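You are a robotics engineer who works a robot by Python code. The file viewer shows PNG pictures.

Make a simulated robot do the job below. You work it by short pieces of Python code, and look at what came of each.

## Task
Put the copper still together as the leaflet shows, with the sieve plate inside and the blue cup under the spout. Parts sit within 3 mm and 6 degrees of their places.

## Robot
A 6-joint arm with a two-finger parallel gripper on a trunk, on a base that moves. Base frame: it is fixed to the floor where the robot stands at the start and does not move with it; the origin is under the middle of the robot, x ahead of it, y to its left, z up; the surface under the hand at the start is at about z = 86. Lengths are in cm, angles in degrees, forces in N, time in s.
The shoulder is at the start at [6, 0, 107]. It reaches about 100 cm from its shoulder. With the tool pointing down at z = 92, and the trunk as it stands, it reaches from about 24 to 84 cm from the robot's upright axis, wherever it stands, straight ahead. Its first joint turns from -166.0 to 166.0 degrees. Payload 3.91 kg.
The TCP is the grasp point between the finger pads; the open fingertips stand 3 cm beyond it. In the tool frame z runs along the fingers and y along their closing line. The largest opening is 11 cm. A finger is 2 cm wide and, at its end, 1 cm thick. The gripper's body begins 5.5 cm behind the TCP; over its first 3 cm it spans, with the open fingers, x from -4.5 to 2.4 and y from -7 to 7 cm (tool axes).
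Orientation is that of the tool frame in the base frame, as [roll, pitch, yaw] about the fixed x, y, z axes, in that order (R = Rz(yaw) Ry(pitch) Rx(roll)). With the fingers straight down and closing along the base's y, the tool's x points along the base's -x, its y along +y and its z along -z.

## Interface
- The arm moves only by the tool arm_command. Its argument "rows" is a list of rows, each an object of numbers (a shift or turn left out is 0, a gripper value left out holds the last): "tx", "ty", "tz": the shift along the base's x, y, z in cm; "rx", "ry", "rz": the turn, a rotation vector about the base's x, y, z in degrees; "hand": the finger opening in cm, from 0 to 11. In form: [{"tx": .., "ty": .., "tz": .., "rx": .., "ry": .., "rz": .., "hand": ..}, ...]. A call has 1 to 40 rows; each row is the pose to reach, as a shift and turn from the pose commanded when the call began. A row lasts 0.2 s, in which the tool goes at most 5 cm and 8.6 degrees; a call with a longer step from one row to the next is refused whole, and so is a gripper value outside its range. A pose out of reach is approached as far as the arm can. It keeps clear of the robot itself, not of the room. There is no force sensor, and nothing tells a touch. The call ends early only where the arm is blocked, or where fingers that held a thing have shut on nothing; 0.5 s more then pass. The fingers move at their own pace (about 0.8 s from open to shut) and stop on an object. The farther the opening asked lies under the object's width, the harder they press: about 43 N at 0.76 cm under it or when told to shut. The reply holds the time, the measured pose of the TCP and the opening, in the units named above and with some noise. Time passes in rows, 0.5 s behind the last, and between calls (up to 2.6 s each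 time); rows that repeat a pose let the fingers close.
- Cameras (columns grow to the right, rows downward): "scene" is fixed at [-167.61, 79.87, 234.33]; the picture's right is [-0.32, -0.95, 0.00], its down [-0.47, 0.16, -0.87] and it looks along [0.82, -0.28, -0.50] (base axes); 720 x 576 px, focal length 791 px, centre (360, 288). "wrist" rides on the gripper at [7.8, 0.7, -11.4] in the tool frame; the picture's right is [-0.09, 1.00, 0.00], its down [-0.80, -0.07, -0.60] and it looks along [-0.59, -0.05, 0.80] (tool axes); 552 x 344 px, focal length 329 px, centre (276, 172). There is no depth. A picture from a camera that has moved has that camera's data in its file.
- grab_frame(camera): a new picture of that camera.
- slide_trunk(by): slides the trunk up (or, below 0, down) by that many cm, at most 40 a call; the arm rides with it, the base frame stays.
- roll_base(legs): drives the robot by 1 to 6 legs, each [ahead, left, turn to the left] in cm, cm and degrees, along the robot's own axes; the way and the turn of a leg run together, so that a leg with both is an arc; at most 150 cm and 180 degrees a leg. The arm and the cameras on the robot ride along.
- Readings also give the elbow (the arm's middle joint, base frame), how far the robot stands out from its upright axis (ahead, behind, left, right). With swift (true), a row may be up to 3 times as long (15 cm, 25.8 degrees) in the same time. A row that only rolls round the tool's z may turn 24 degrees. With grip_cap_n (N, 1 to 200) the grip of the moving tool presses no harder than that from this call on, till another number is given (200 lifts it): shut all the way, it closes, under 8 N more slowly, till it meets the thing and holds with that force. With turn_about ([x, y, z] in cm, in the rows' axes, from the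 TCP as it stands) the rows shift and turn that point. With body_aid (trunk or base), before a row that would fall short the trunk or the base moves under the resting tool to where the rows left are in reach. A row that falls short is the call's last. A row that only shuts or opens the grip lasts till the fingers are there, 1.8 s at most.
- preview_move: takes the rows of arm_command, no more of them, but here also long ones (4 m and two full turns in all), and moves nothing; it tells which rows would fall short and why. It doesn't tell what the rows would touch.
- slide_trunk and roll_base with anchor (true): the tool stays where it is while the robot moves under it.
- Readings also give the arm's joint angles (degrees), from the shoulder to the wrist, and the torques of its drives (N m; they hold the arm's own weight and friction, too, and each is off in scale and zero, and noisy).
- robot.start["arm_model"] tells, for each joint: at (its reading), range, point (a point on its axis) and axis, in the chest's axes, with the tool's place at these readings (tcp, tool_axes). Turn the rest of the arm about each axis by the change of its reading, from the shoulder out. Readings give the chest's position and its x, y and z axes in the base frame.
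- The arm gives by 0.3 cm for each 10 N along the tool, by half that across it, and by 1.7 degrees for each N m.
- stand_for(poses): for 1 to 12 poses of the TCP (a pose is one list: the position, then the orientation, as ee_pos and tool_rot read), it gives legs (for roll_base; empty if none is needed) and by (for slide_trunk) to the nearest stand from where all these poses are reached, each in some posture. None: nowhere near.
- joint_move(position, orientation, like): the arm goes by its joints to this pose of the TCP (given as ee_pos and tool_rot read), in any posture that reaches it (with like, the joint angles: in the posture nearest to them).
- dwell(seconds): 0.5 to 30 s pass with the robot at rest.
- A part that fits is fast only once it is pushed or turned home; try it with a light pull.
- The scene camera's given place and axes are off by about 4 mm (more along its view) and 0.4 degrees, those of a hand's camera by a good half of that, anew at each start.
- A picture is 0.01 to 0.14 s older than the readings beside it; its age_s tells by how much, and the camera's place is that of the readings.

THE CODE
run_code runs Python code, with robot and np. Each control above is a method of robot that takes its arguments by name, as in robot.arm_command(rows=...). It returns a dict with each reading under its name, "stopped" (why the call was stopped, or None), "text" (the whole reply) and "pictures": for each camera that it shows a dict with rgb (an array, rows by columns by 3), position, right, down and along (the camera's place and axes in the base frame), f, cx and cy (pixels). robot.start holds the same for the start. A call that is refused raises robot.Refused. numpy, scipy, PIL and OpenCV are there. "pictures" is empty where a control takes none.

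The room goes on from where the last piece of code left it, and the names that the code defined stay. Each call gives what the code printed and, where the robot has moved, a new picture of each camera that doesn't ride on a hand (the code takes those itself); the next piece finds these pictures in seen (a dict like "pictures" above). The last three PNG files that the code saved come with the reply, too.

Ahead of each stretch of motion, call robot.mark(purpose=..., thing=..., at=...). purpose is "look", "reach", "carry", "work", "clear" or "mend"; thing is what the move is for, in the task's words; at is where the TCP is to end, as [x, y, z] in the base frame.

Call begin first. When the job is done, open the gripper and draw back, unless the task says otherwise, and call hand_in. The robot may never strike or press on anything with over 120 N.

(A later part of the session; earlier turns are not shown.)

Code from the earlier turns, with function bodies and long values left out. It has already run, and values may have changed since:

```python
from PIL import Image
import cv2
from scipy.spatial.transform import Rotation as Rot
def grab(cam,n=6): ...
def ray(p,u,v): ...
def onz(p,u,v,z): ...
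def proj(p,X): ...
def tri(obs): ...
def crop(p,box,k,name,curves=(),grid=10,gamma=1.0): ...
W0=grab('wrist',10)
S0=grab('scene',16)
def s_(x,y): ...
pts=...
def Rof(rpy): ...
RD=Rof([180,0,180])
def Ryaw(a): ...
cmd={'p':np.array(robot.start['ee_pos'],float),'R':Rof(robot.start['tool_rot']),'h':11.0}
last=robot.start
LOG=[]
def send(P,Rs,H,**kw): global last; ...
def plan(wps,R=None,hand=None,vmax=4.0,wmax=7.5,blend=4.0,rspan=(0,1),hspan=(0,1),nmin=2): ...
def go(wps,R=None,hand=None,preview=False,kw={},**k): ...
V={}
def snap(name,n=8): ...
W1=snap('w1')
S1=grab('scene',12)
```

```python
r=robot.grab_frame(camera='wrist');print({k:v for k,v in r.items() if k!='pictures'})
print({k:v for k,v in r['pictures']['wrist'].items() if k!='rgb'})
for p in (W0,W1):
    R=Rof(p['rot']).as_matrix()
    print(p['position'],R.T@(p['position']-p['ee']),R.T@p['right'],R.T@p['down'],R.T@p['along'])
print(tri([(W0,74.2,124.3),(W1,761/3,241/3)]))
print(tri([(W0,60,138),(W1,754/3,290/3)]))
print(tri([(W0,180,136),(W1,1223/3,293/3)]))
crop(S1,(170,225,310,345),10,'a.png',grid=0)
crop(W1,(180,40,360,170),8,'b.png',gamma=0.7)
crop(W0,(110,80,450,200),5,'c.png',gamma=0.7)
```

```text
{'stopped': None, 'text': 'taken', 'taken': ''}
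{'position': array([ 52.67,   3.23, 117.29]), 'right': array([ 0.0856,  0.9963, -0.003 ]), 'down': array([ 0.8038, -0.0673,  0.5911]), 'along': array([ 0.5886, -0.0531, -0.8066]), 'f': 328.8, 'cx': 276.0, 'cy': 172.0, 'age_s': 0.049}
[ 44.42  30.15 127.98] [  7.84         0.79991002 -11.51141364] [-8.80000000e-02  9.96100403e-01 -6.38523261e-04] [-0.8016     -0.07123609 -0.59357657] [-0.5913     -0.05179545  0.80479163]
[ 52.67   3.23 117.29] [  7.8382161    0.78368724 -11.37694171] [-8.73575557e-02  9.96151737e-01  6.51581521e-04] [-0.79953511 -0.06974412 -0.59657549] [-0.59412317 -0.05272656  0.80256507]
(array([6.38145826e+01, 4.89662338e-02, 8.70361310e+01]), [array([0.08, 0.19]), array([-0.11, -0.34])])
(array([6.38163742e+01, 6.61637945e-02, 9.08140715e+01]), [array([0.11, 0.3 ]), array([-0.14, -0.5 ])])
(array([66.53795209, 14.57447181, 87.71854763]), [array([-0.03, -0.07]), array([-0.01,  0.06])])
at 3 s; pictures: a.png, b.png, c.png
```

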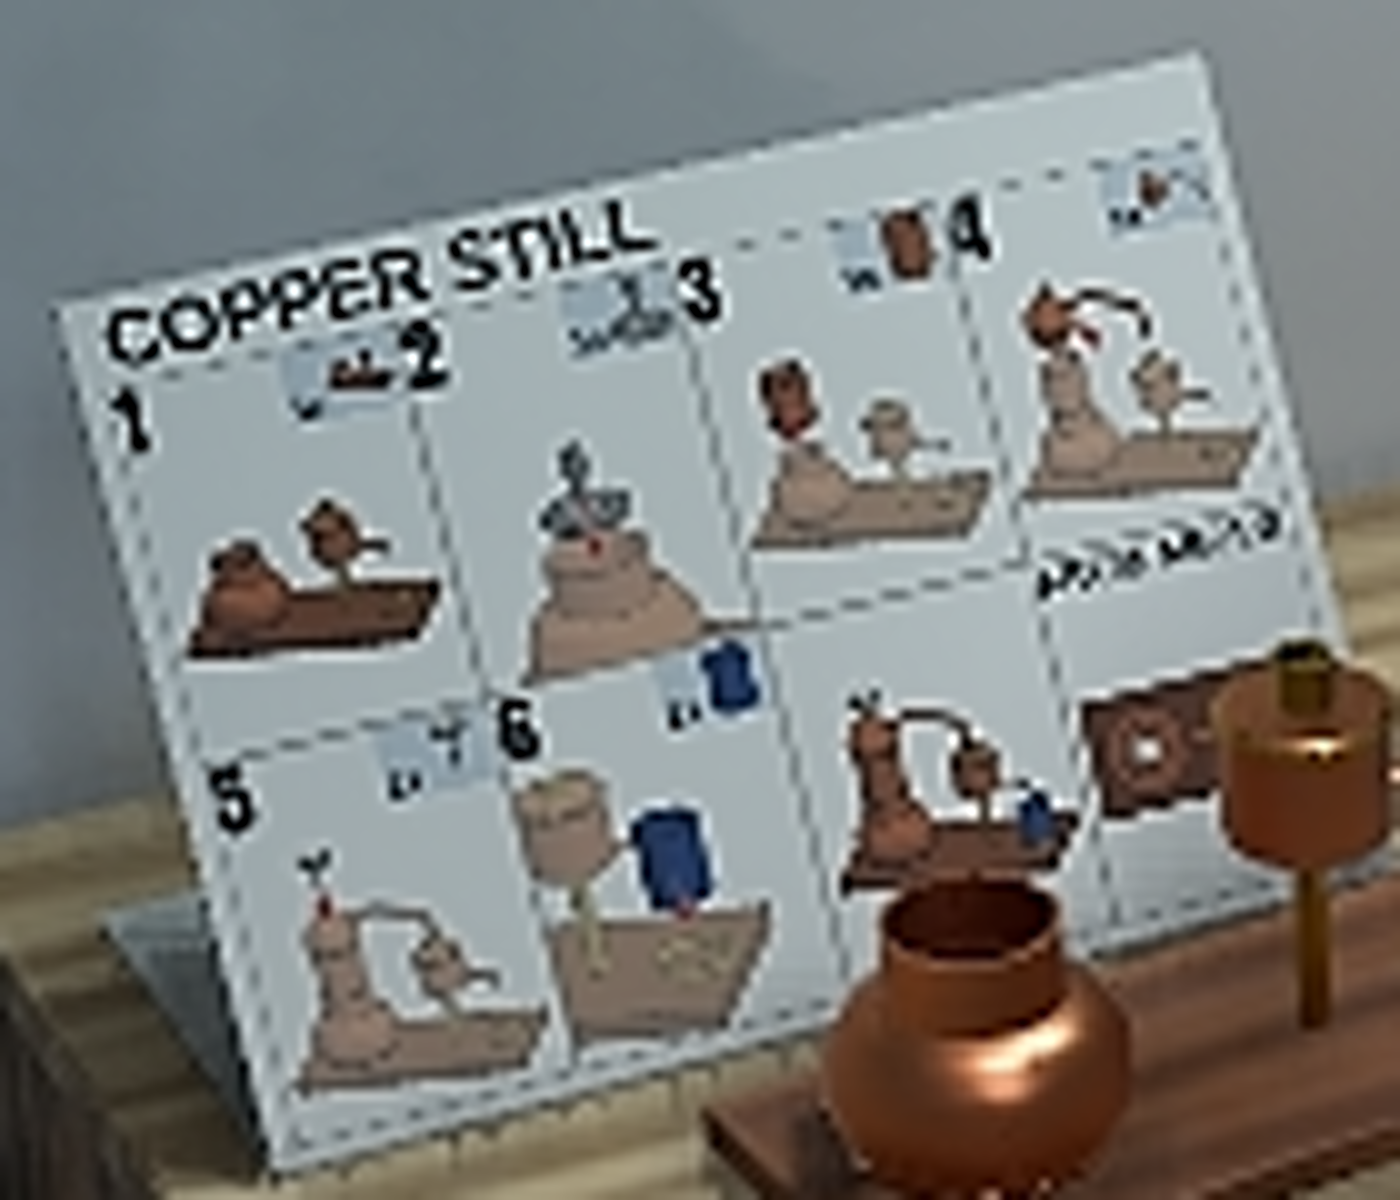

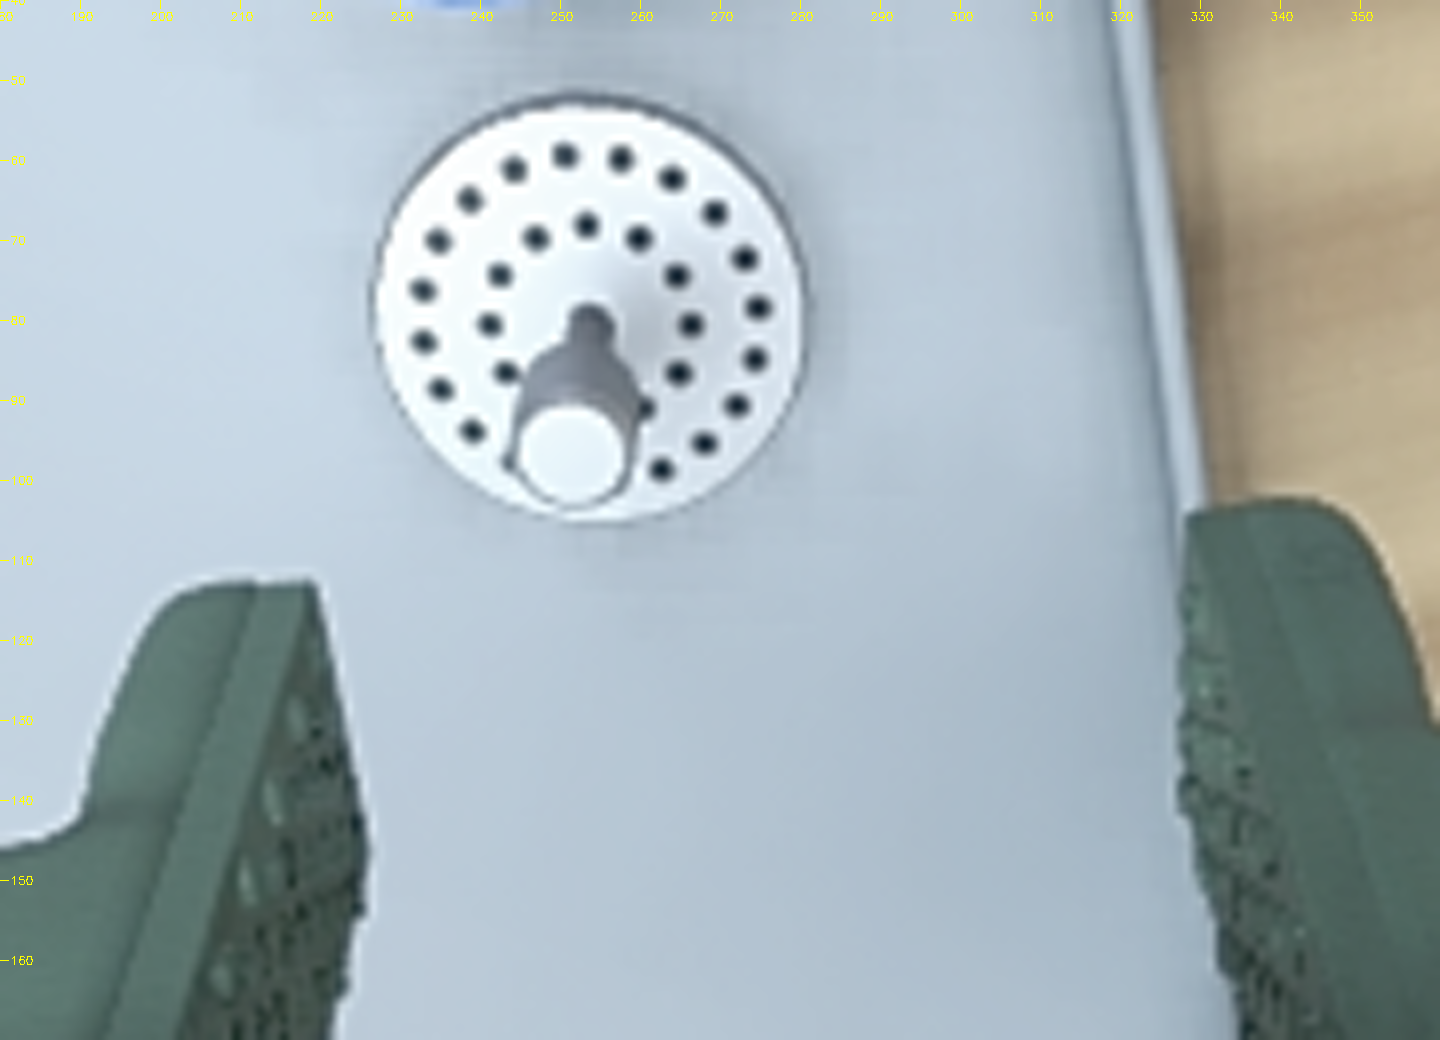

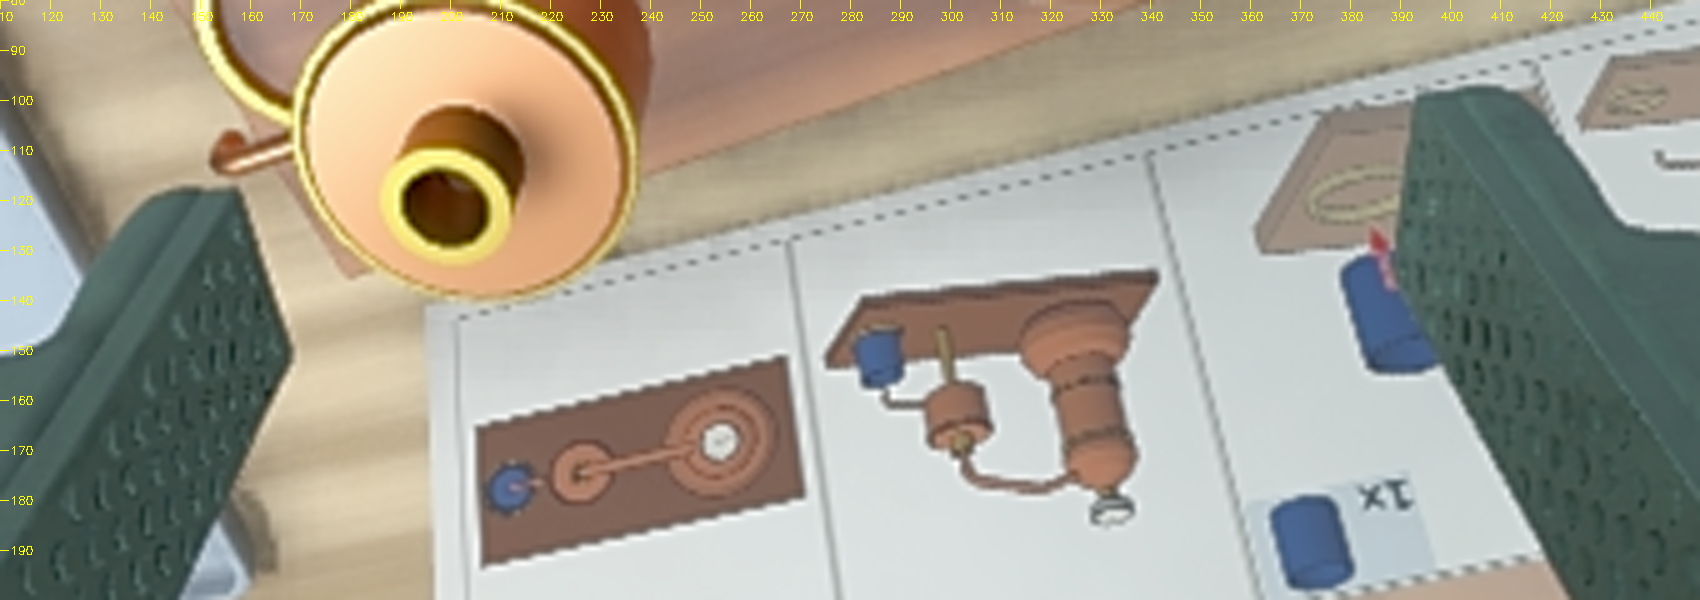

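```python
from scipy.optimize import least_squares
from scipy.ndimage import map_coordinates
def camR(p): return Rot.from_matrix(np.stack([p['right'],p['down'],p['along']],1))
def mount():
    ts=[Rof(p['rot']).inv().apply(p['position']-p['ee']) for p in V.values()]
    rs=Rot.concatenate([Rof(p['rot']).inv()*camR(p) for p in V.values()])
    return np.mean(ts,0),rs.mean()
def mkcam(t,R,f=328.8):
    M=R.as_matrix();return dict(position=np.array(t),right=M[:,0],down=M[:,1],along=M[:,2],f=f,cx=276.,cy=172.)
mt,mR=mount();print(mt,mR.as_matrix().T.round(4))
TC=mkcam([7.82,0.73,-11.42],mR)
fo=[((1,-2.5,3),(219.2,112.7)),((1,2.5,3),(328.2,104)),((1,-5.5,3),(158,117.5)),((1,5.5,3),(393.3,98.3)),((-1,-2.5,3),(226.2,147)),((-1,-5.5,3),(168.5,151)),((-1,5.5,3),(389,133))]
for X,uv in fo: print(X,proj(TC,X).round(1),uv,onz(TC,*uv,3).round(2))
```

```text
[  7.83910805   0.79179863 -11.44417767] [[-0.0877  0.9961  0.    ]
 [-0.8006 -0.0705 -0.5951]
 [-0.5928 -0.0522  0.8037]]
(1, -2.5, 3) [221.5 111.8] (219.2, 112.7) [ 0.96 -2.62  3.  ]
(1, 2.5, 3) [326.  103.3] (328.2, 104) [0.96 2.6  3.  ]
(1, -5.5, 3) [160.5 116.7] (158, 117.5) [ 0.97 -5.63  3.  ]
(1, 5.5, 3) [390.4  98.1] (393.3, 98.3) [0.98 5.64 3.  ]
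(-1, -2.5, 3) [228.7 147. ] (226.2, 147) [-0.99 -2.63  3.  ]
(-1, -5.5, 3) [171.8 151.3] (168.5, 151) [-0.97 -5.67  3.  ]
(-1, 5.5, 3) [385.7 135.2] (389, 133) [-0.89  5.65  3.  ]
at 3 s; pictures: none, as the robot has not moved
```

```python
robot.mark(purpose='reach',thing='sieve plate',at=[63.8,0.05,92.0])
go([[63.82,0.08,98],[63.82,0.08,92.0]],R=RD,hand=3.6,vmax=3)
W2=snap('w2')
MT=np.array([7.82,0.73,-11.42]);MR=mR
def toolpose(p):
    R=camR(p)*MR.inv();return p['position']-R.apply(MT),R
for p in V.values():
    t,R=toolpose(p);print((t-p['cmdp']).round(3),(R*p['cmdR'].inv()).as_rotvec(degrees=True).round(2),(p['ee']-p['cmdp']).round(2))
th=np.linspace(0,2*np.pi,72,endpoint=False)
def circ(x,y,z,r,th=th): return np.stack([x+r*np.cos(th),y+r*np.sin(th),z+0*th],1)
crop(W2,(190,40,360,190),7,'b.png',curves=[circ(63.81,0.05,87.03,2.55),circ(63.81,0.05,90.81,0.6)])
```

```text
rows 8 t 5.3 stopped None pos [63.53, -0.14, 92.07] err [-0.29 -0.22  0.07] rot [179.8, 0.0, -179.9] rerr [0.2 0.  0.1] grip 3.62 tq [-1.78, -21.58, -0.8, -5.84, -1.03, -0.07, -0.06]
[-0.041  0.077  0.077] [ 0.05  0.1  -0.02] [0. 0. 0.]
[-0.068 -0.013 -0.169] [-0.15  0.3   0.12] [-0.07 -0.06 -0.14]
[-0.219 -0.133 -0.069] [ 0.14 -0.09  0.14] [-0.29 -0.22  0.07]
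at 5 s; pictures: scene, w.png, b.png
```

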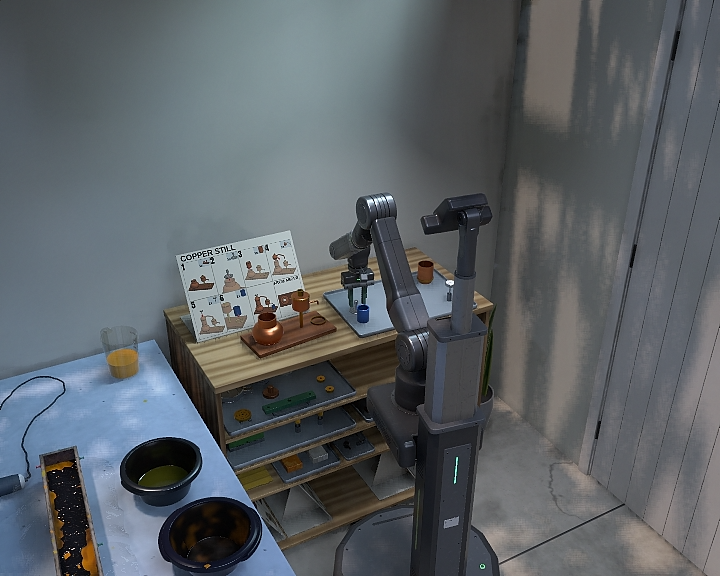

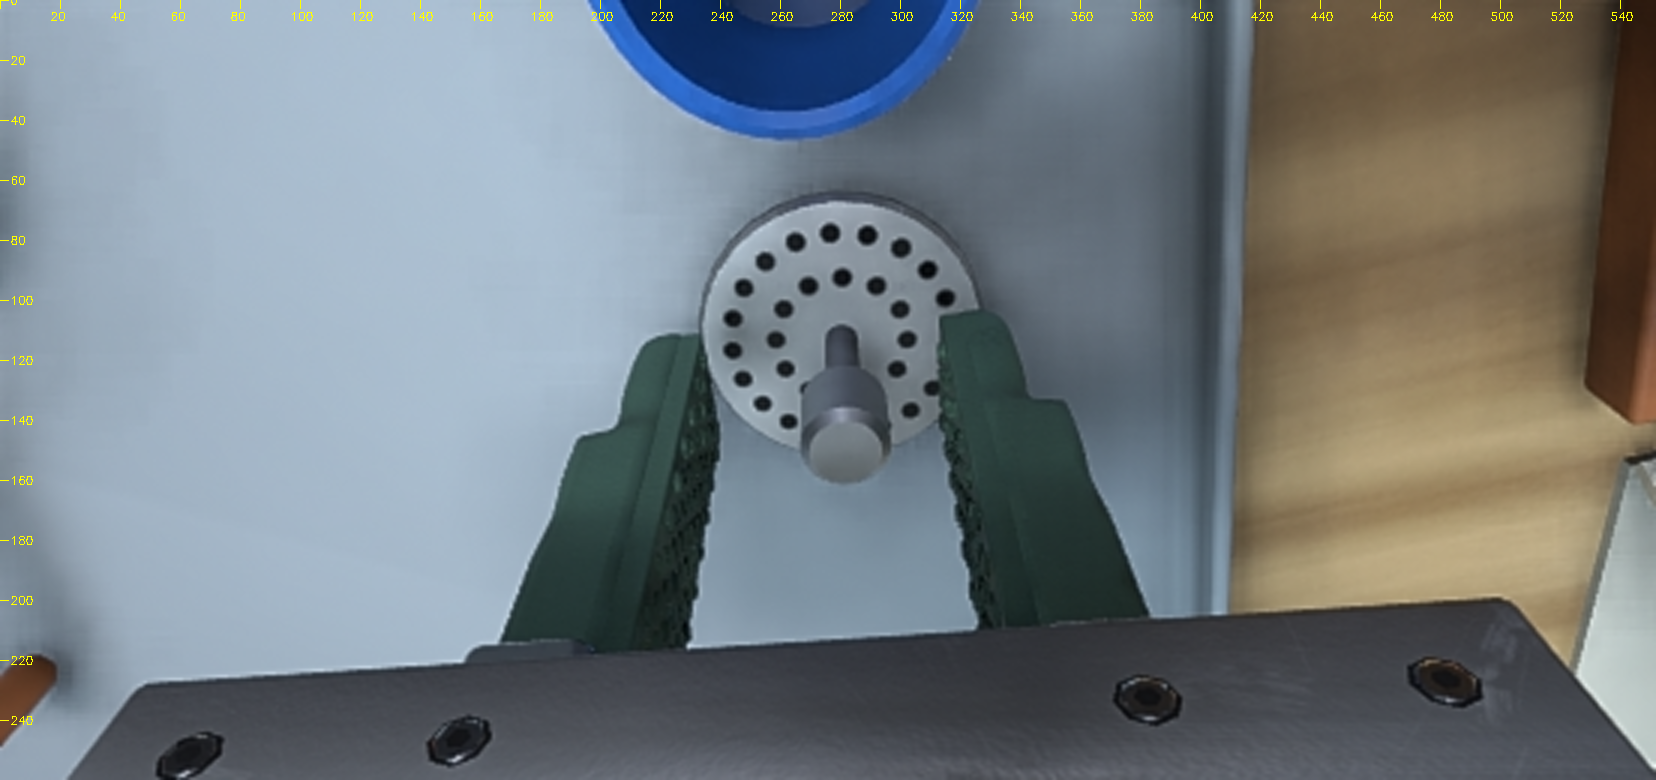

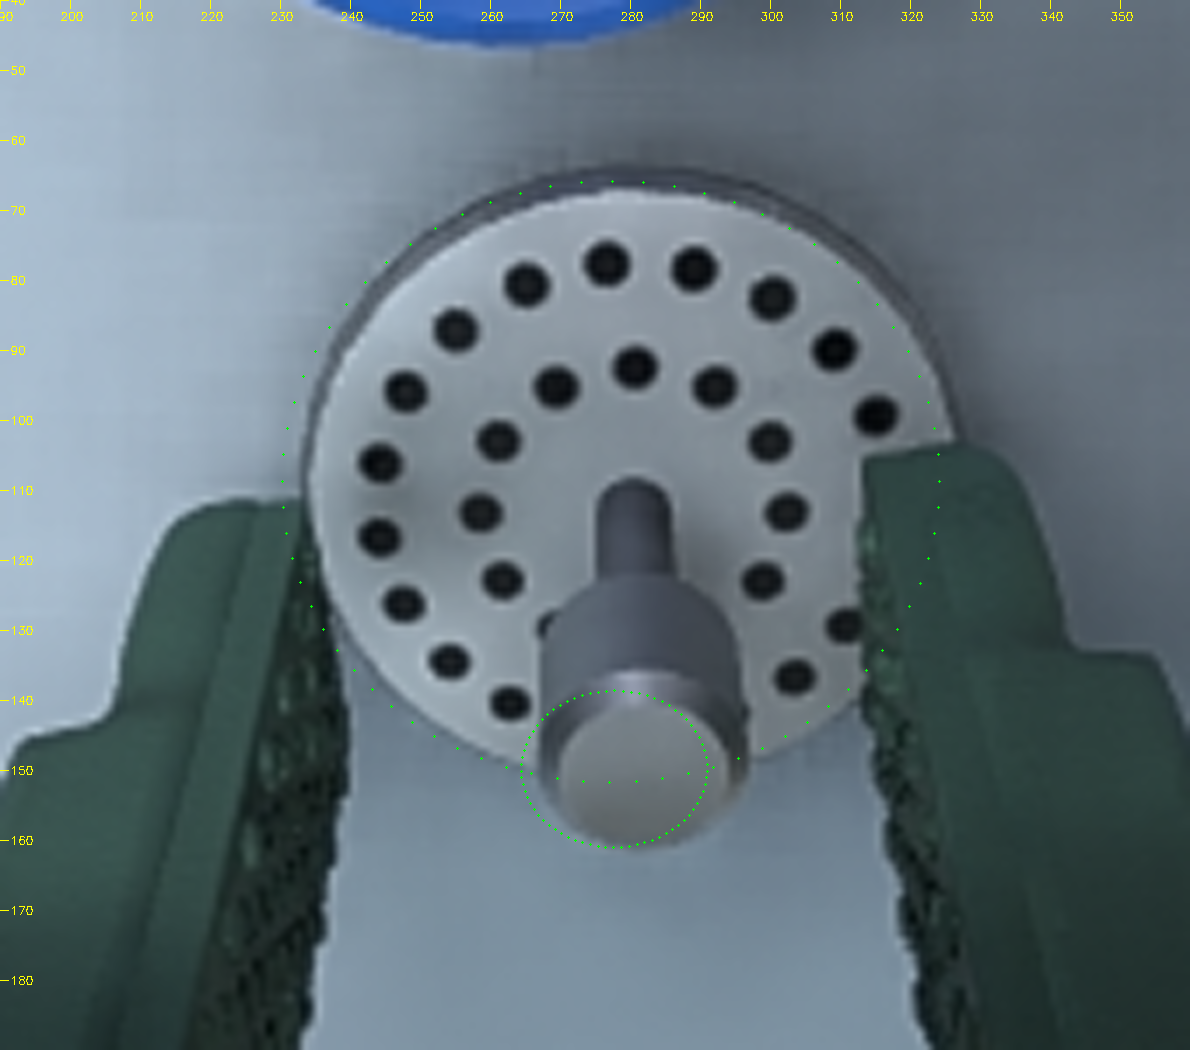

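```python
PAR={};PRI={};OBS={}
def par(n,v,s=None):
    PAR[n]=np.atleast_1d(np.array(v,float)).copy()
    PRI[n]=(PAR[n].copy(),np.ones(len(PAR[n]))*(s if s is not None else 5.0))
par('dr',[0,0,0],0.3);par('dt',[0,0,0],0.25);par('df',0,0.001);par('k1',0,0.0001);par('fg',[0.12,1.0,3.0],[0.1,0.03,0.05])
def toolT(v,P=PAR):
    if v=='tool': return np.zeros(3),np.eye(3)
    p=V[v]
    if 'T' not in p:
        t,R=toolpose(p);p['T']=(t,R.as_matrix())
    t,R=p['T']
    if 'n_'+v in P:
        n=P['n_'+v];return t+n[:3],cv2.Rodrigues(np.radians(n[3:]))[0]@R
    return t,R
MRm=MR.as_matrix()
def cam(v,P=PAR):
    t,R=toolT(v,P)
    M=R@cv2.Rodrigues(np.radians(P['dr']))[0]@MRm
    c=dict(position=t+R@(MT+P['dt']),right=M[:,0],down=M[:,1],along=M[:,2],f=328.8*(1+P['df'][0]),cx=276.,cy=172.,k1=P['k1'][0])
    if v in V: c['rgb']=V[v]['rgb']
    return c
def proj(p,X):
    X=np.asarray(X,float)-p['position'];z=X@p['along'];a=(X@p['right'])/z;b=(X@p['down'])/z
    s=1+p.get('k1',0)*(a*a+b*b)
    return np.stack([p['cx']+p['f']*a*s,p['cy']+p['f']*b*s],-1)
def ray(p,u,v):
    a0=(u-p['cx'])/p['f'];b0=(v-p['cy'])/p['f'];a,b=a0,b0
    for i in range(6):
        s=1+p.get('k1',0)*(a*a+b*b);a,b=a0/s,b0/s
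    d=p['along']+p['right']*a+p['down']*b
    return d/np.linalg.norm(d)
NS=[0.02]*3+[0.04]*3
def addview(v):
    if v!='tool' and 'n_'+v not in PAR: par('n_'+v,np.zeros(6),np.array(NS))
def obs_pt(key,v,fn,uv,s=0.3):
    addview(v);uv=np.array(uv,float)
    OBS[key,v]=(lambda P,c:(proj(c,fn(P))-uv).ravel(),s)
def edges(v,fn,ths,w=2.5,sign=0,minc=6,ch=None,img=None):
    c=cam(v);q=proj(c,fn(PAR,ths));t=proj(c,fn(PAR,ths+1e-3))-q;t/=np.linalg.norm(t,axis=1)[:,None]
    n=np.stack([t[:,1],-t[:,0]],1)
    ctr=proj(c,fn(PAR,th)).mean(0)
    if ((q-ctr)*n).sum()<0:n=-n
    o=np.arange(-w-1,w+1.01,0.1);im=(V[v]['rgb'] if img is None else img).astype(float)
    if ch is not None: im=(im@np.array(ch,float))[...,None]
    out=[]
    for a,qq,nn in zip(ths,q,n):
        xy=qq+o[:,None]*nn-0.5
        if xy.min()<0 or xy[:,0].max()>551 or xy[:,1].max()>343: continue
        s=np.stack([map_coordinates(im[...,k],[xy[:,1],xy[:,0]],order=1) for k in range(im.shape[2])],1)
        g=s[20:]-s[:-20];g=np.linalg.norm(g,axis=1) if sign==0 else sign*g.mean(1)
        i=g.argmax()
        if i==0 or i==len(g)-1 or g[i]<minc: continue
        lo=i;hi=i
        while lo>0 and g[lo-1]>0.75*g[i]:lo-=1
        while hi<len(g)-1 and g[hi+1]>0.75*g[i]:hi+=1
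        ww=g[lo:hi+1]-0.75*g[i];d=(o[10:-10][lo:hi+1]*ww).sum()/ww.sum()
        out.append([a,*(qq+d*nn),*nn])
    return np.array(out)
EP={}
def obs_edge(key,v,fn,ths=th,s=0.3,**k):
    addview(v);e=edges(v,fn,ths,**k)
    if len(e)<3: print('no edges',key,v);return
    EP[key,v]=(e,fn)
    def res(P,c):
        a=e[:,0].copy()
        for i in range(2):
            q=proj(c,fn(P,a));t=(proj(c,fn(P,a+1e-3))-q)*1e3;d=e[:,1:3]-q
            a=a+np.clip((d*t).sum(1)/(t*t).sum(1),-.3,.3)
        return (d[:,0]*t[:,1]-d[:,1]*t[:,0])/np.linalg.norm(t,axis=1)
    OBS[key,v]=(res,s*max(1,np.sqrt(len(e)/16)))
def solve(free=None,keys=None,show=True):
    names=[n for n in PAR if free is None or n in free]
    ks=[k for k in OBS if keys is None or keys(k)]
    x0=np.concatenate([PAR[n] for n in names]);ix=np.cumsum([0]+[len(PAR[n]) for n in names])
    def un(x):
        P=dict(PAR)
        for i,n in enumerate(names):P[n]=x[ix[i]:ix[i+1]]
        return P
    def F(x):
        P=un(x);cs={v:cam(v,P) for v in {k[1] for k in ks}}
        rr=[]
        for k in ks:
            r=OBS[k][0](P,cs[k[1]]);c=0.6
            rr.append(np.sign(r)*c*np.sqrt(2*(np.sqrt(1+(r/c)**2)-1))/OBS[k][1])
        return np.concatenate(rr+[(P[n]-PRI[n][0])/PRI[n][1] for n in names])
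    def J(x):
        f0=F(x);return np.stack([(F(x+1e-4*e)-f0)/1e-4 for e in np.eye(len(x))],1)
    r=least_squares(F,x0,jac=J,max_nfev=20,x_scale='jac',ftol=1e-5)
    sd=np.sqrt(np.diag(np.linalg.inv(r.jac.T@r.jac)))
    PAR.update(un(r.x))
    if show:
        print('cost',round(r.cost,1))
        for i,n in enumerate(names):
            if show is True or n in show: print(n,PAR[n].round(3),'+-',sd[ix[i]:ix[i+1]].round(2))
        print({k[0]+'@'+k[1]:round(float(np.sqrt(np.mean(OBS[k][0](PAR,cam(k[1]))**2))),2) for k in ks})
def show(v,box,k,name,extra=(),gamma=1.0,img=None):
    c=cam(v)
    if img is not None:c['rgb']=img
    crop(c,box,k,name,curves=[f(PAR,th) for (kk,vv),(e,f) in EP.items() if vv==v and (kk,vv) in OBS]+list(extra),gamma=gamma)
    a=np.array(Image.open(name))
    for (kk,vv),(e,f) in EP.items():
        if vv==v and (kk,vv) in OBS:
            for x,y in (e[:,1:3]-box[:2])*k: cv2.circle(a,(int(round(x)),int(round(y))),1,(255,0,255),-1)
    Image.fromarray(a).save(name)
# fingers
fo=[(1,-2.5,(219.2,112.7)),(1,2.5,(328.2,104)),(1,-5.5,(158,117.5)),(1,5.5,(393.3,98.3)),(-1,-2.5,(226.2,147)),(-1,-5.5,(168.5,151)),(1,1.8,(313.2,105.2))]
obs_pt('fing','tool',lambda P:np.array([[a*P['fg'][1],b+np.sign(b)*P['fg'][0],P['fg'][2]] for a,b,_ in fo]),[u for _,_,u in fo],0.6)
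# sieve holes
def blob(img,u,v,r):
    g=img.astype(float).mean(2)
    for it in range(4):
        yy,xx=np.mgrid[int(v-r-1):int(v+r+2),int(u-r-1):int(u+r+2)];m=np.hypot(xx+.5-u,yy+.5-v)<=r
        a=g[yy,xx];w=np.clip(a[m].min()*0.3+a[m].max()*0.7-a,0,None)*m
        u=((xx+.5)*w).sum()/w.sum();v=((yy+.5)*w).sum()/w.sum()
    return u,v
h1=[(423,289),(438,240),(470,199),(514,169),(565,155),(621,158),(672,178),(715,212),(745,258),(424,342),(440,388),(490,324),(500,274),(536,237),(587,224),(639,237),(677,274),(691,324),(679,373),(704,443)]
h2=[(380,463),(405,391),(455,330),(526,284),(607,263),(694,268),(772,297),(834,349),(876,414),(380,537),(404,604),(480,513),(498,441),(556,387),(635,367),(714,386),(770,441),(787,512),(763,581),(794,677)]
h1=np.array([blob(W1['rgb'],180+x/8,40+y/8,3) for x,y in h1]);h2=np.array([blob(W2['rgb'],190+x/7,40+y/7,4.5) for x,y in h2])
X=np.array([onz(W1,*h,87.03) for h in h1])-[63.81,0.05,0]
print(np.hypot(X[:,0],X[:,1]).round(2),np.degrees(np.arctan2(X[:,1],X[:,0])).round(0))
print(proj(W0,X+[63.81,0.05,0]).round(1))
```

```text
[1.97 1.95 1.93 1.92 1.93 1.94 1.95 1.98 2.   1.99 2.   1.17 1.15 1.13
 1.12 1.15 1.18 1.22 1.24 2.06] [-105. -123. -142. -161. -179.  162.  143.  125.  107.  -87.  -69.  -92.
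 -122. -155.  174.  142.  112.   82.   53.   36.]
[[ 59.5 122.3]
 [ 59.4 118.5]
 [ 61.  115.3]
 [ 64.  113. ]
 [ 67.7 111.9]
 [ 72.5 112.1]
 [ 77.3 113.7]
 [ 81.9 116.2]
 [ 85.7 119.7]
 [ 61.  126.2]
 [ 63.8 129.9]
 [ 66.1 124.9]
 [ 65.6 121.1]
 [ 67.6 118.2]
 [ 71.5 117.2]
 [ 76.3 118.2]
 [ 80.5 121.1]
 [ 83.1 124.8]
 [ 83.5 128.6]
 [ 87.8 134.1]]
at 5 s; pictures: none, as the robot has not moved
```

```python
h0=np.array([blob(W0['rgb'],u-.4,v-.4,2.2) for u,v in proj(W0,X+[63.81,0.05,0])])
an=np.degrees(np.arctan2(X[:,1],X[:,0]));outer=np.hypot(X[:,0],X[:,1])>1.5
idx=np.where(outer,np.round((an+179)/18)*18,np.round((an-174)/30)*30);print(idx)
par('sv',[63.8,0.05]);par('svz',87.0);par('svh',[2.0,1.2,-179,174]);par('knz',90.8);par('knr',0.57);par('svr',2.55)
def holes(P):
    r=np.where(outer,P['svh'][0],P['svh'][1]);a=np.radians(idx+np.where(outer,P['svh'][2],P['svh'][3]))
    return np.stack([P['sv'][0]+r*np.cos(a),P['sv'][1]+r*np.sin(a),P['svz'][0]+0*a],1)
for v,h in (('w0',h0),('w1',h1),('w2',h2)): obs_pt('holes',v,holes,h,0.3)
def C(xy,z,r): return lambda P,a:circ(P[xy][0],P[xy][1],P[z][0],P[r][0],a)
solve(show=False)
par('cup',onz(W0,24.8,89,92.1)[:2]);par('cupz',92.1);par('cupri',1.8)
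par('ring',[58.6,15.5]);par('ringz',88.2);par('ringri',2.35);par('ringro',2.75)
par('c3',[66.5,14.6]);par('bz',87.7)
show('w0',(0,45,230,155),7,'a.png',extra=[C('cup','cupz','cupri')(PAR,th),C('ring','ringz','ringro')(PAR,th),C('sv','knz','knr')(PAR,th)])
show('w1',(190,0,500,125),5,'b.png',extra=[C('cup','cupz','cupri')(PAR,th),C('ring','ringz','ringro')(PAR,th),C('sv','knz','knr')(PAR,th)])
solve()
```

```text
[  72.   54.   36.   18.   -0.  342.  324.  306.  288.   90.  108. -270.
 -300. -330.   -0.  -30.  -60.  -90. -120.  216.]
cost 12.9
dr [-0.348 -0.055 -0.178] +- [0.09 0.11 0.1 ]
dt [-0.025 -0.111  0.09 ] +- [0.06 0.03 0.1 ]
df [-0.] +- [0.]
k1 [-0.] +- [0.]
fg [0.099 0.971 2.996] +- [0.03 0.01 0.05]
sv [63.982  0.212] +- [0.07 0.02]
svz [86.818] +- [0.14]
svh [   2.011    1.201 -178.962  175.041] +- [0.01 0.01 0.16 0.27]
knz [90.8] +- [5.]
knr [0.57] +- [5.]
svr [2.55] +- [5.]
n_w0 [ 0.    -0.006  0.005 -0.022 -0.003 -0.006] +- [0.02 0.02 0.02 0.04 0.04 0.04]
n_w1 [-0.002  0.031 -0.002  0.041  0.002  0.006] +- [0.02 0.02 0.02 0.04 0.04 0.04]
n_w2 [ 0.002 -0.025 -0.003 -0.01   0.     0.002] +- [0.02 0.02 0.02 0.04 0.04 0.04]
cup [56.523  0.185] +- [5. 5.]
cupz [92.1] +- [5.]
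cupri [1.8] +- [5.]
ring [58.6 15.5] +- [5. 5.]
ringz [88.2] +- [5.]
ringri [2.35] +- [5.]
ringro [2.75] +- [5.]
c3 [66.5 14.6] +- [5. 5.]
bz [87.7] +- [5.]
{'fing@tool': 0.24, 'holes@w0': 0.17, 'holes@w1': 0.07, 'holes@w2': 0.07}
at 5 s; pictures: a.png, b.png
```

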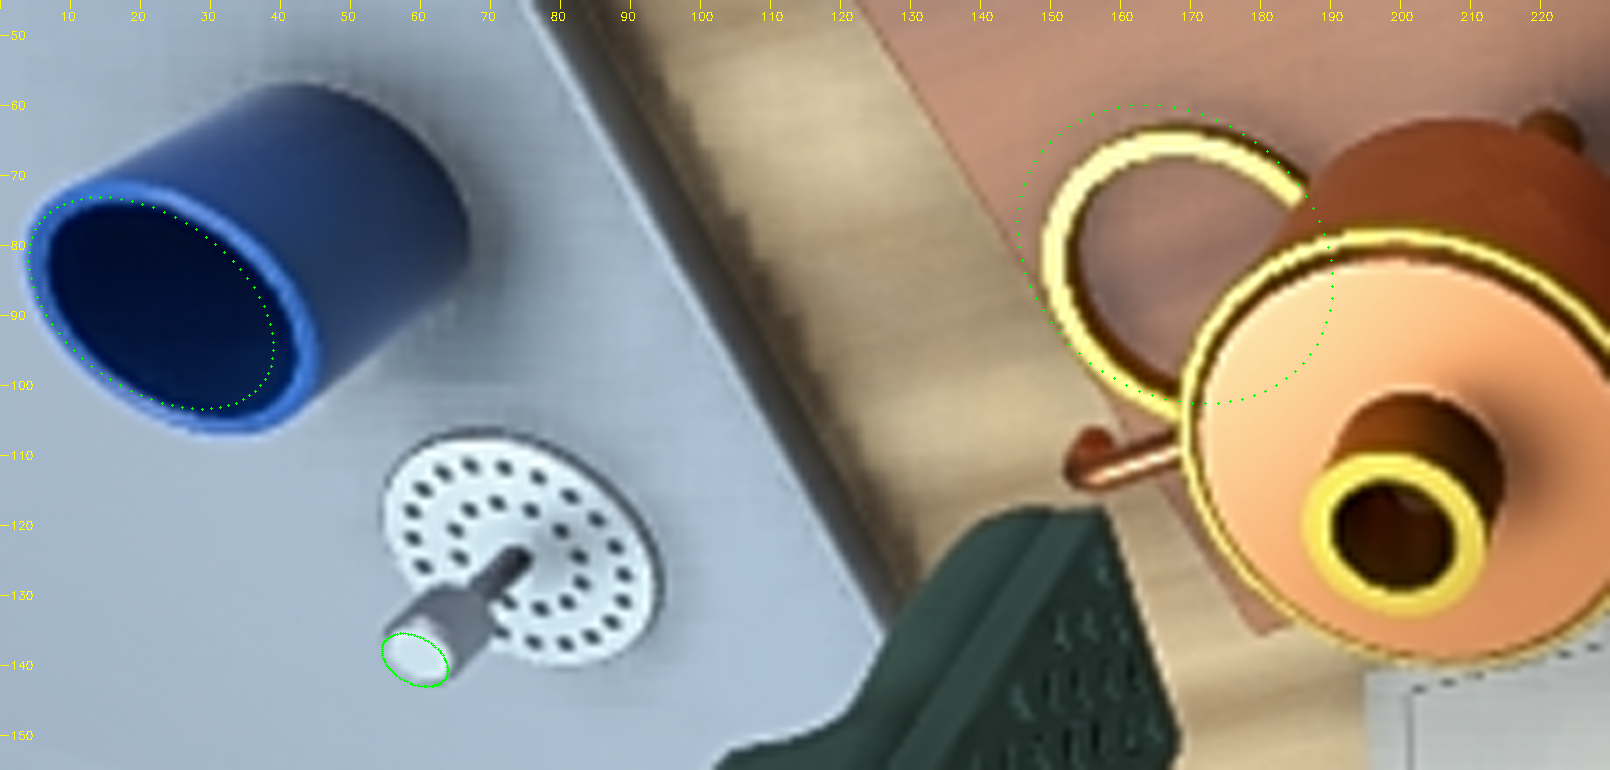

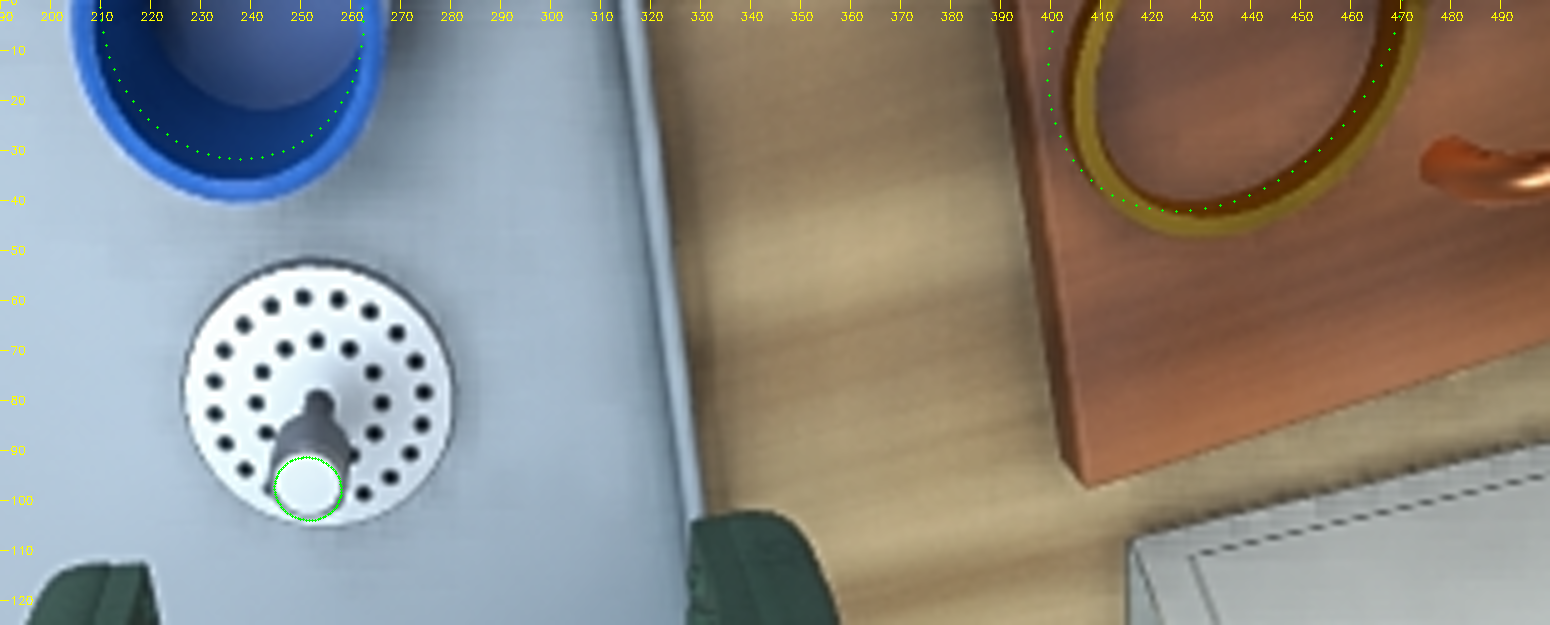

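```python
par('lf',[67,16,86])
obs_pt('c3','w0',lambda P:np.r_[P['c3'],P['bz']],(1259/7,45+637/7),0.5)
obs_pt('c3','w1',lambda P:np.r_[P['c3'],P['bz']],(190+1087/5,489/5),0.5)
obs_pt('lf','w0',lambda P:P['lf'],(1364/7,45+676/7),0.5)
obs_pt('lf','w1',lambda P:P['lf'],(190+1128/5,540/5),0.5)
PAR['cup'][:]=[56.7,0.2];PAR['cupz'][:]=91.6;PAR['ring'][:]=[59,15.9];PAR['ringz'][:]=88;PAR['knz'][:]=90.6
for it in range(2):
    for v in ('w0','w1','w2'):
        obs_edge('cupi',v,C('cup','cupz','cupri'),sign=1,ch=[-1,0,1],w=3 if it==0 else 1.5,minc=15)
    for v in ('w0','w1'):
        obs_edge('ringo',v,C('ring','ringz','ringro'),sign=-1,ch=[0,1,-1],w=3 if it==0 else 1.5,minc=20,ths=th if v=='w1' else np.radians(np.arange(150,350,5)))
    for v in ('w1','w2'):
        obs_edge('knob',v,C('sv','knz','knr'),sign=-1,w=2,ths=th[::2])
    obs_edge('svedge','w2',C('sv','svz','svr'),sign=-1,w=2,ths=np.radians(np.arange(100,270,5)))
    solve(show=it==1)
show('w0',(0,45,230,155),7,'a.png');show('w1',(190,0,500,125),5,'b.png')
print(toolT('w2')[0])
```

```text
cost 55.7
dr [-0.249  0.078 -0.311] +- [0.06 0.1  0.09]
dt [-0.05  -0.103  0.072] +- [0.06 0.02 0.1 ]
df [-0.] +- [0.]
k1 [-0.] +- [0.]
fg [0.098 0.976 2.996] +- [0.03 0.01 0.05]
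sv [63.954  0.199] +- [0.06 0.02]
svz [86.827] +- [0.12]
svh [   2.008    1.199 -178.806  175.174] +- [0.01 0.01 0.16 0.27]
knz [90.589] +- [0.11]
knr [0.549] +- [0.]
svr [2.538] +- [0.01]
n_w0 [ 0.002 -0.007  0.    -0.024  0.033 -0.002] +- [0.02 0.02 0.02 0.04 0.04 0.04]
n_w1 [ 0.007  0.044  0.009  0.041 -0.01  -0.022] +- [0.02 0.02 0.02 0.04 0.04 0.03]
n_w2 [-0.009 -0.037 -0.009 -0.012 -0.021  0.035] +- [0.02 0.02 0.02 0.04 0.04 0.04]
cup [5.685e+01 3.000e-02] +- [0.06 0.02]
cupz [91.646] +- [0.12]
cupri [1.855] +- [0.01]
ring [58.928 15.837] +- [0.06 0.03]
ringz [88.462] +- [0.11]
ringri [2.35] +- [5.]
ringro [2.749] +- [0.01]
c3 [66.559 14.748] +- [0.09 0.05]
bz [87.598] +- [0.16]
lf [68.328 16.234 86.369] +- [0.1  0.06 0.16]
{'fing@tool': 0.27, 'holes@w0': 0.19, 'holes@w1': 0.08, 'holes@w2': 0.07, 'c3@w0': 0.11, 'c3@w1': 0.07, 'lf@w0': 0.15, 'lf@w1': 0.1, 'cupi@w0': 0.39, 'cupi@w1': 0.22, 'cupi@w2': 0.12, 'ringo@w0': 0.33, 'ringo@w1': 0.23, 'knob@w1': 0.2, 'knob@w2': 0.16, 'svedge@w2': 0.17}
[ 6.35915310e+01 -8.96291107e-02  9.19217002e+01]
at 5 s; pictures: a.png, b.png
```

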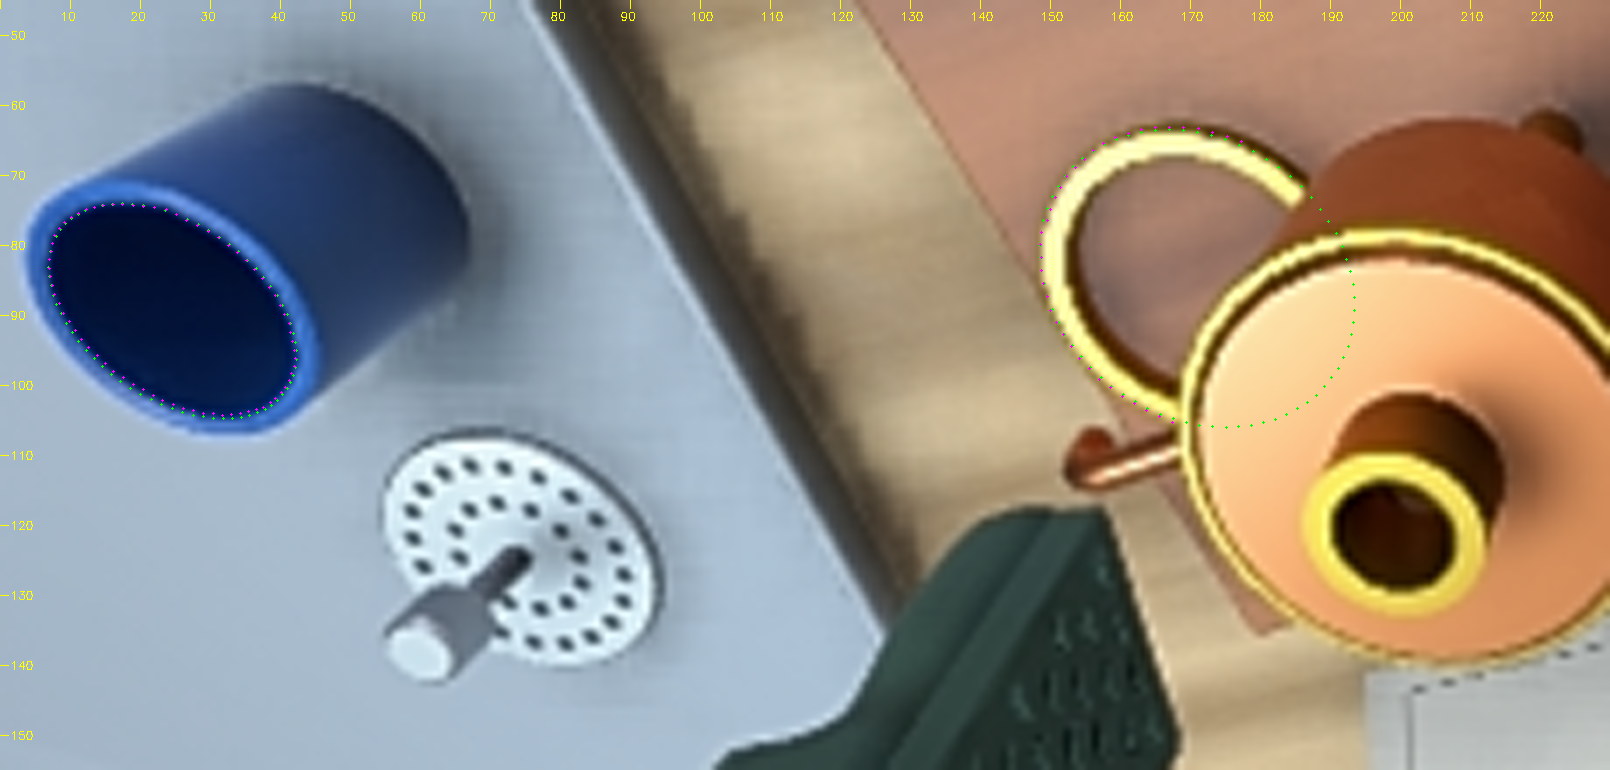

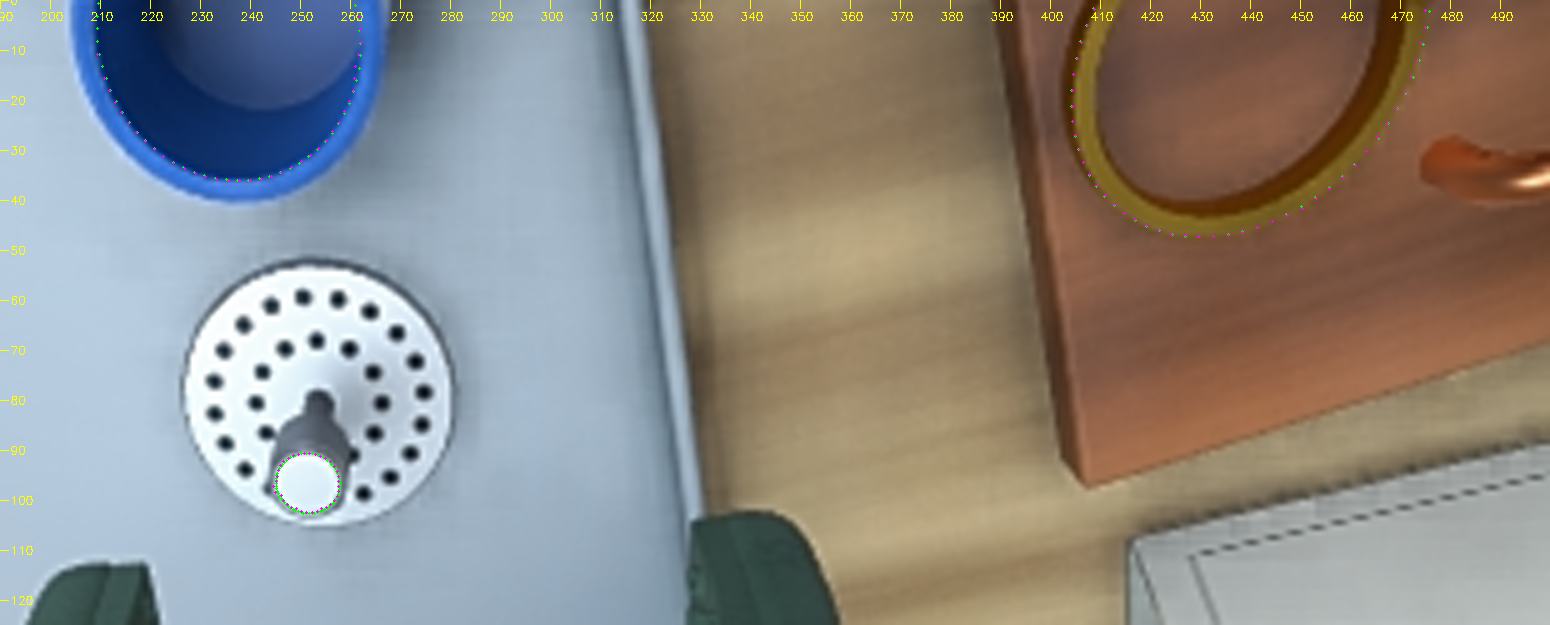

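```python
NS=[0.04]*3+[0.07]*3
for n in PAR:
    if n.startswith('n_'): PRI[n]=(np.zeros(6),np.array(NS))
def grip(h,cap=None,d=(0,0,0),n=1):
    kw={} if cap is None else dict(grip_cap_n=cap)
    p=cmd['p']+np.array(d,float)
    if np.linalg.norm(d)>0: return send([p]*(n+1),[cmd['R']]*(n+1),[None]+[h]*n,**kw)
    return send([p]*n,[cmd['R']]*n,[h]*n,**kw)
robot.mark(purpose='reach',thing='sieve plate',at=[63.95,0.2,91.75])
r=grip(0,cap=25,d=(0.28,0.25,-0.2))
if 1.0<r['grip_width']<1.7:
    W3=snap('w3');crop(W3,(190,40,360,190),5,'b.png')
    print(toolT('w3')[0])
    robot.mark(purpose='carry',thing='sieve plate',at=[54.4,35.3,97])
    go([[64.1,0.33,102],[59.5,13,109.5],[54.5,29,109]],blend=6)
    W4=snap('w4')
```

```text
rows 2 t 7.0 stopped None pos [63.83, 0.26, 91.67] err [-0.27 -0.07 -0.13] rot [-180.0, 0.2, -179.9] rerr [ 0.  -0.2  0.1] grip 1.29 tq [-1.42, -20.97, -0.54, -6.25, -1.04, 0.0, -0.16]
[63.97334782  0.14532071 91.60505245]
rows 14 t 10.8 stopped None pos [54.19, 28.77, 108.9] err [-0.31 -0.23 -0.1 ] rot [-179.9, 0.1, -179.9] rerr [-0.1 -0.1  0.1] grip 1.29 tq [-1.57, -18.11, -0.74, -8.13, -1.16, -0.07, -0.12]
at 11 s; pictures: scene, b.png, w.png
```

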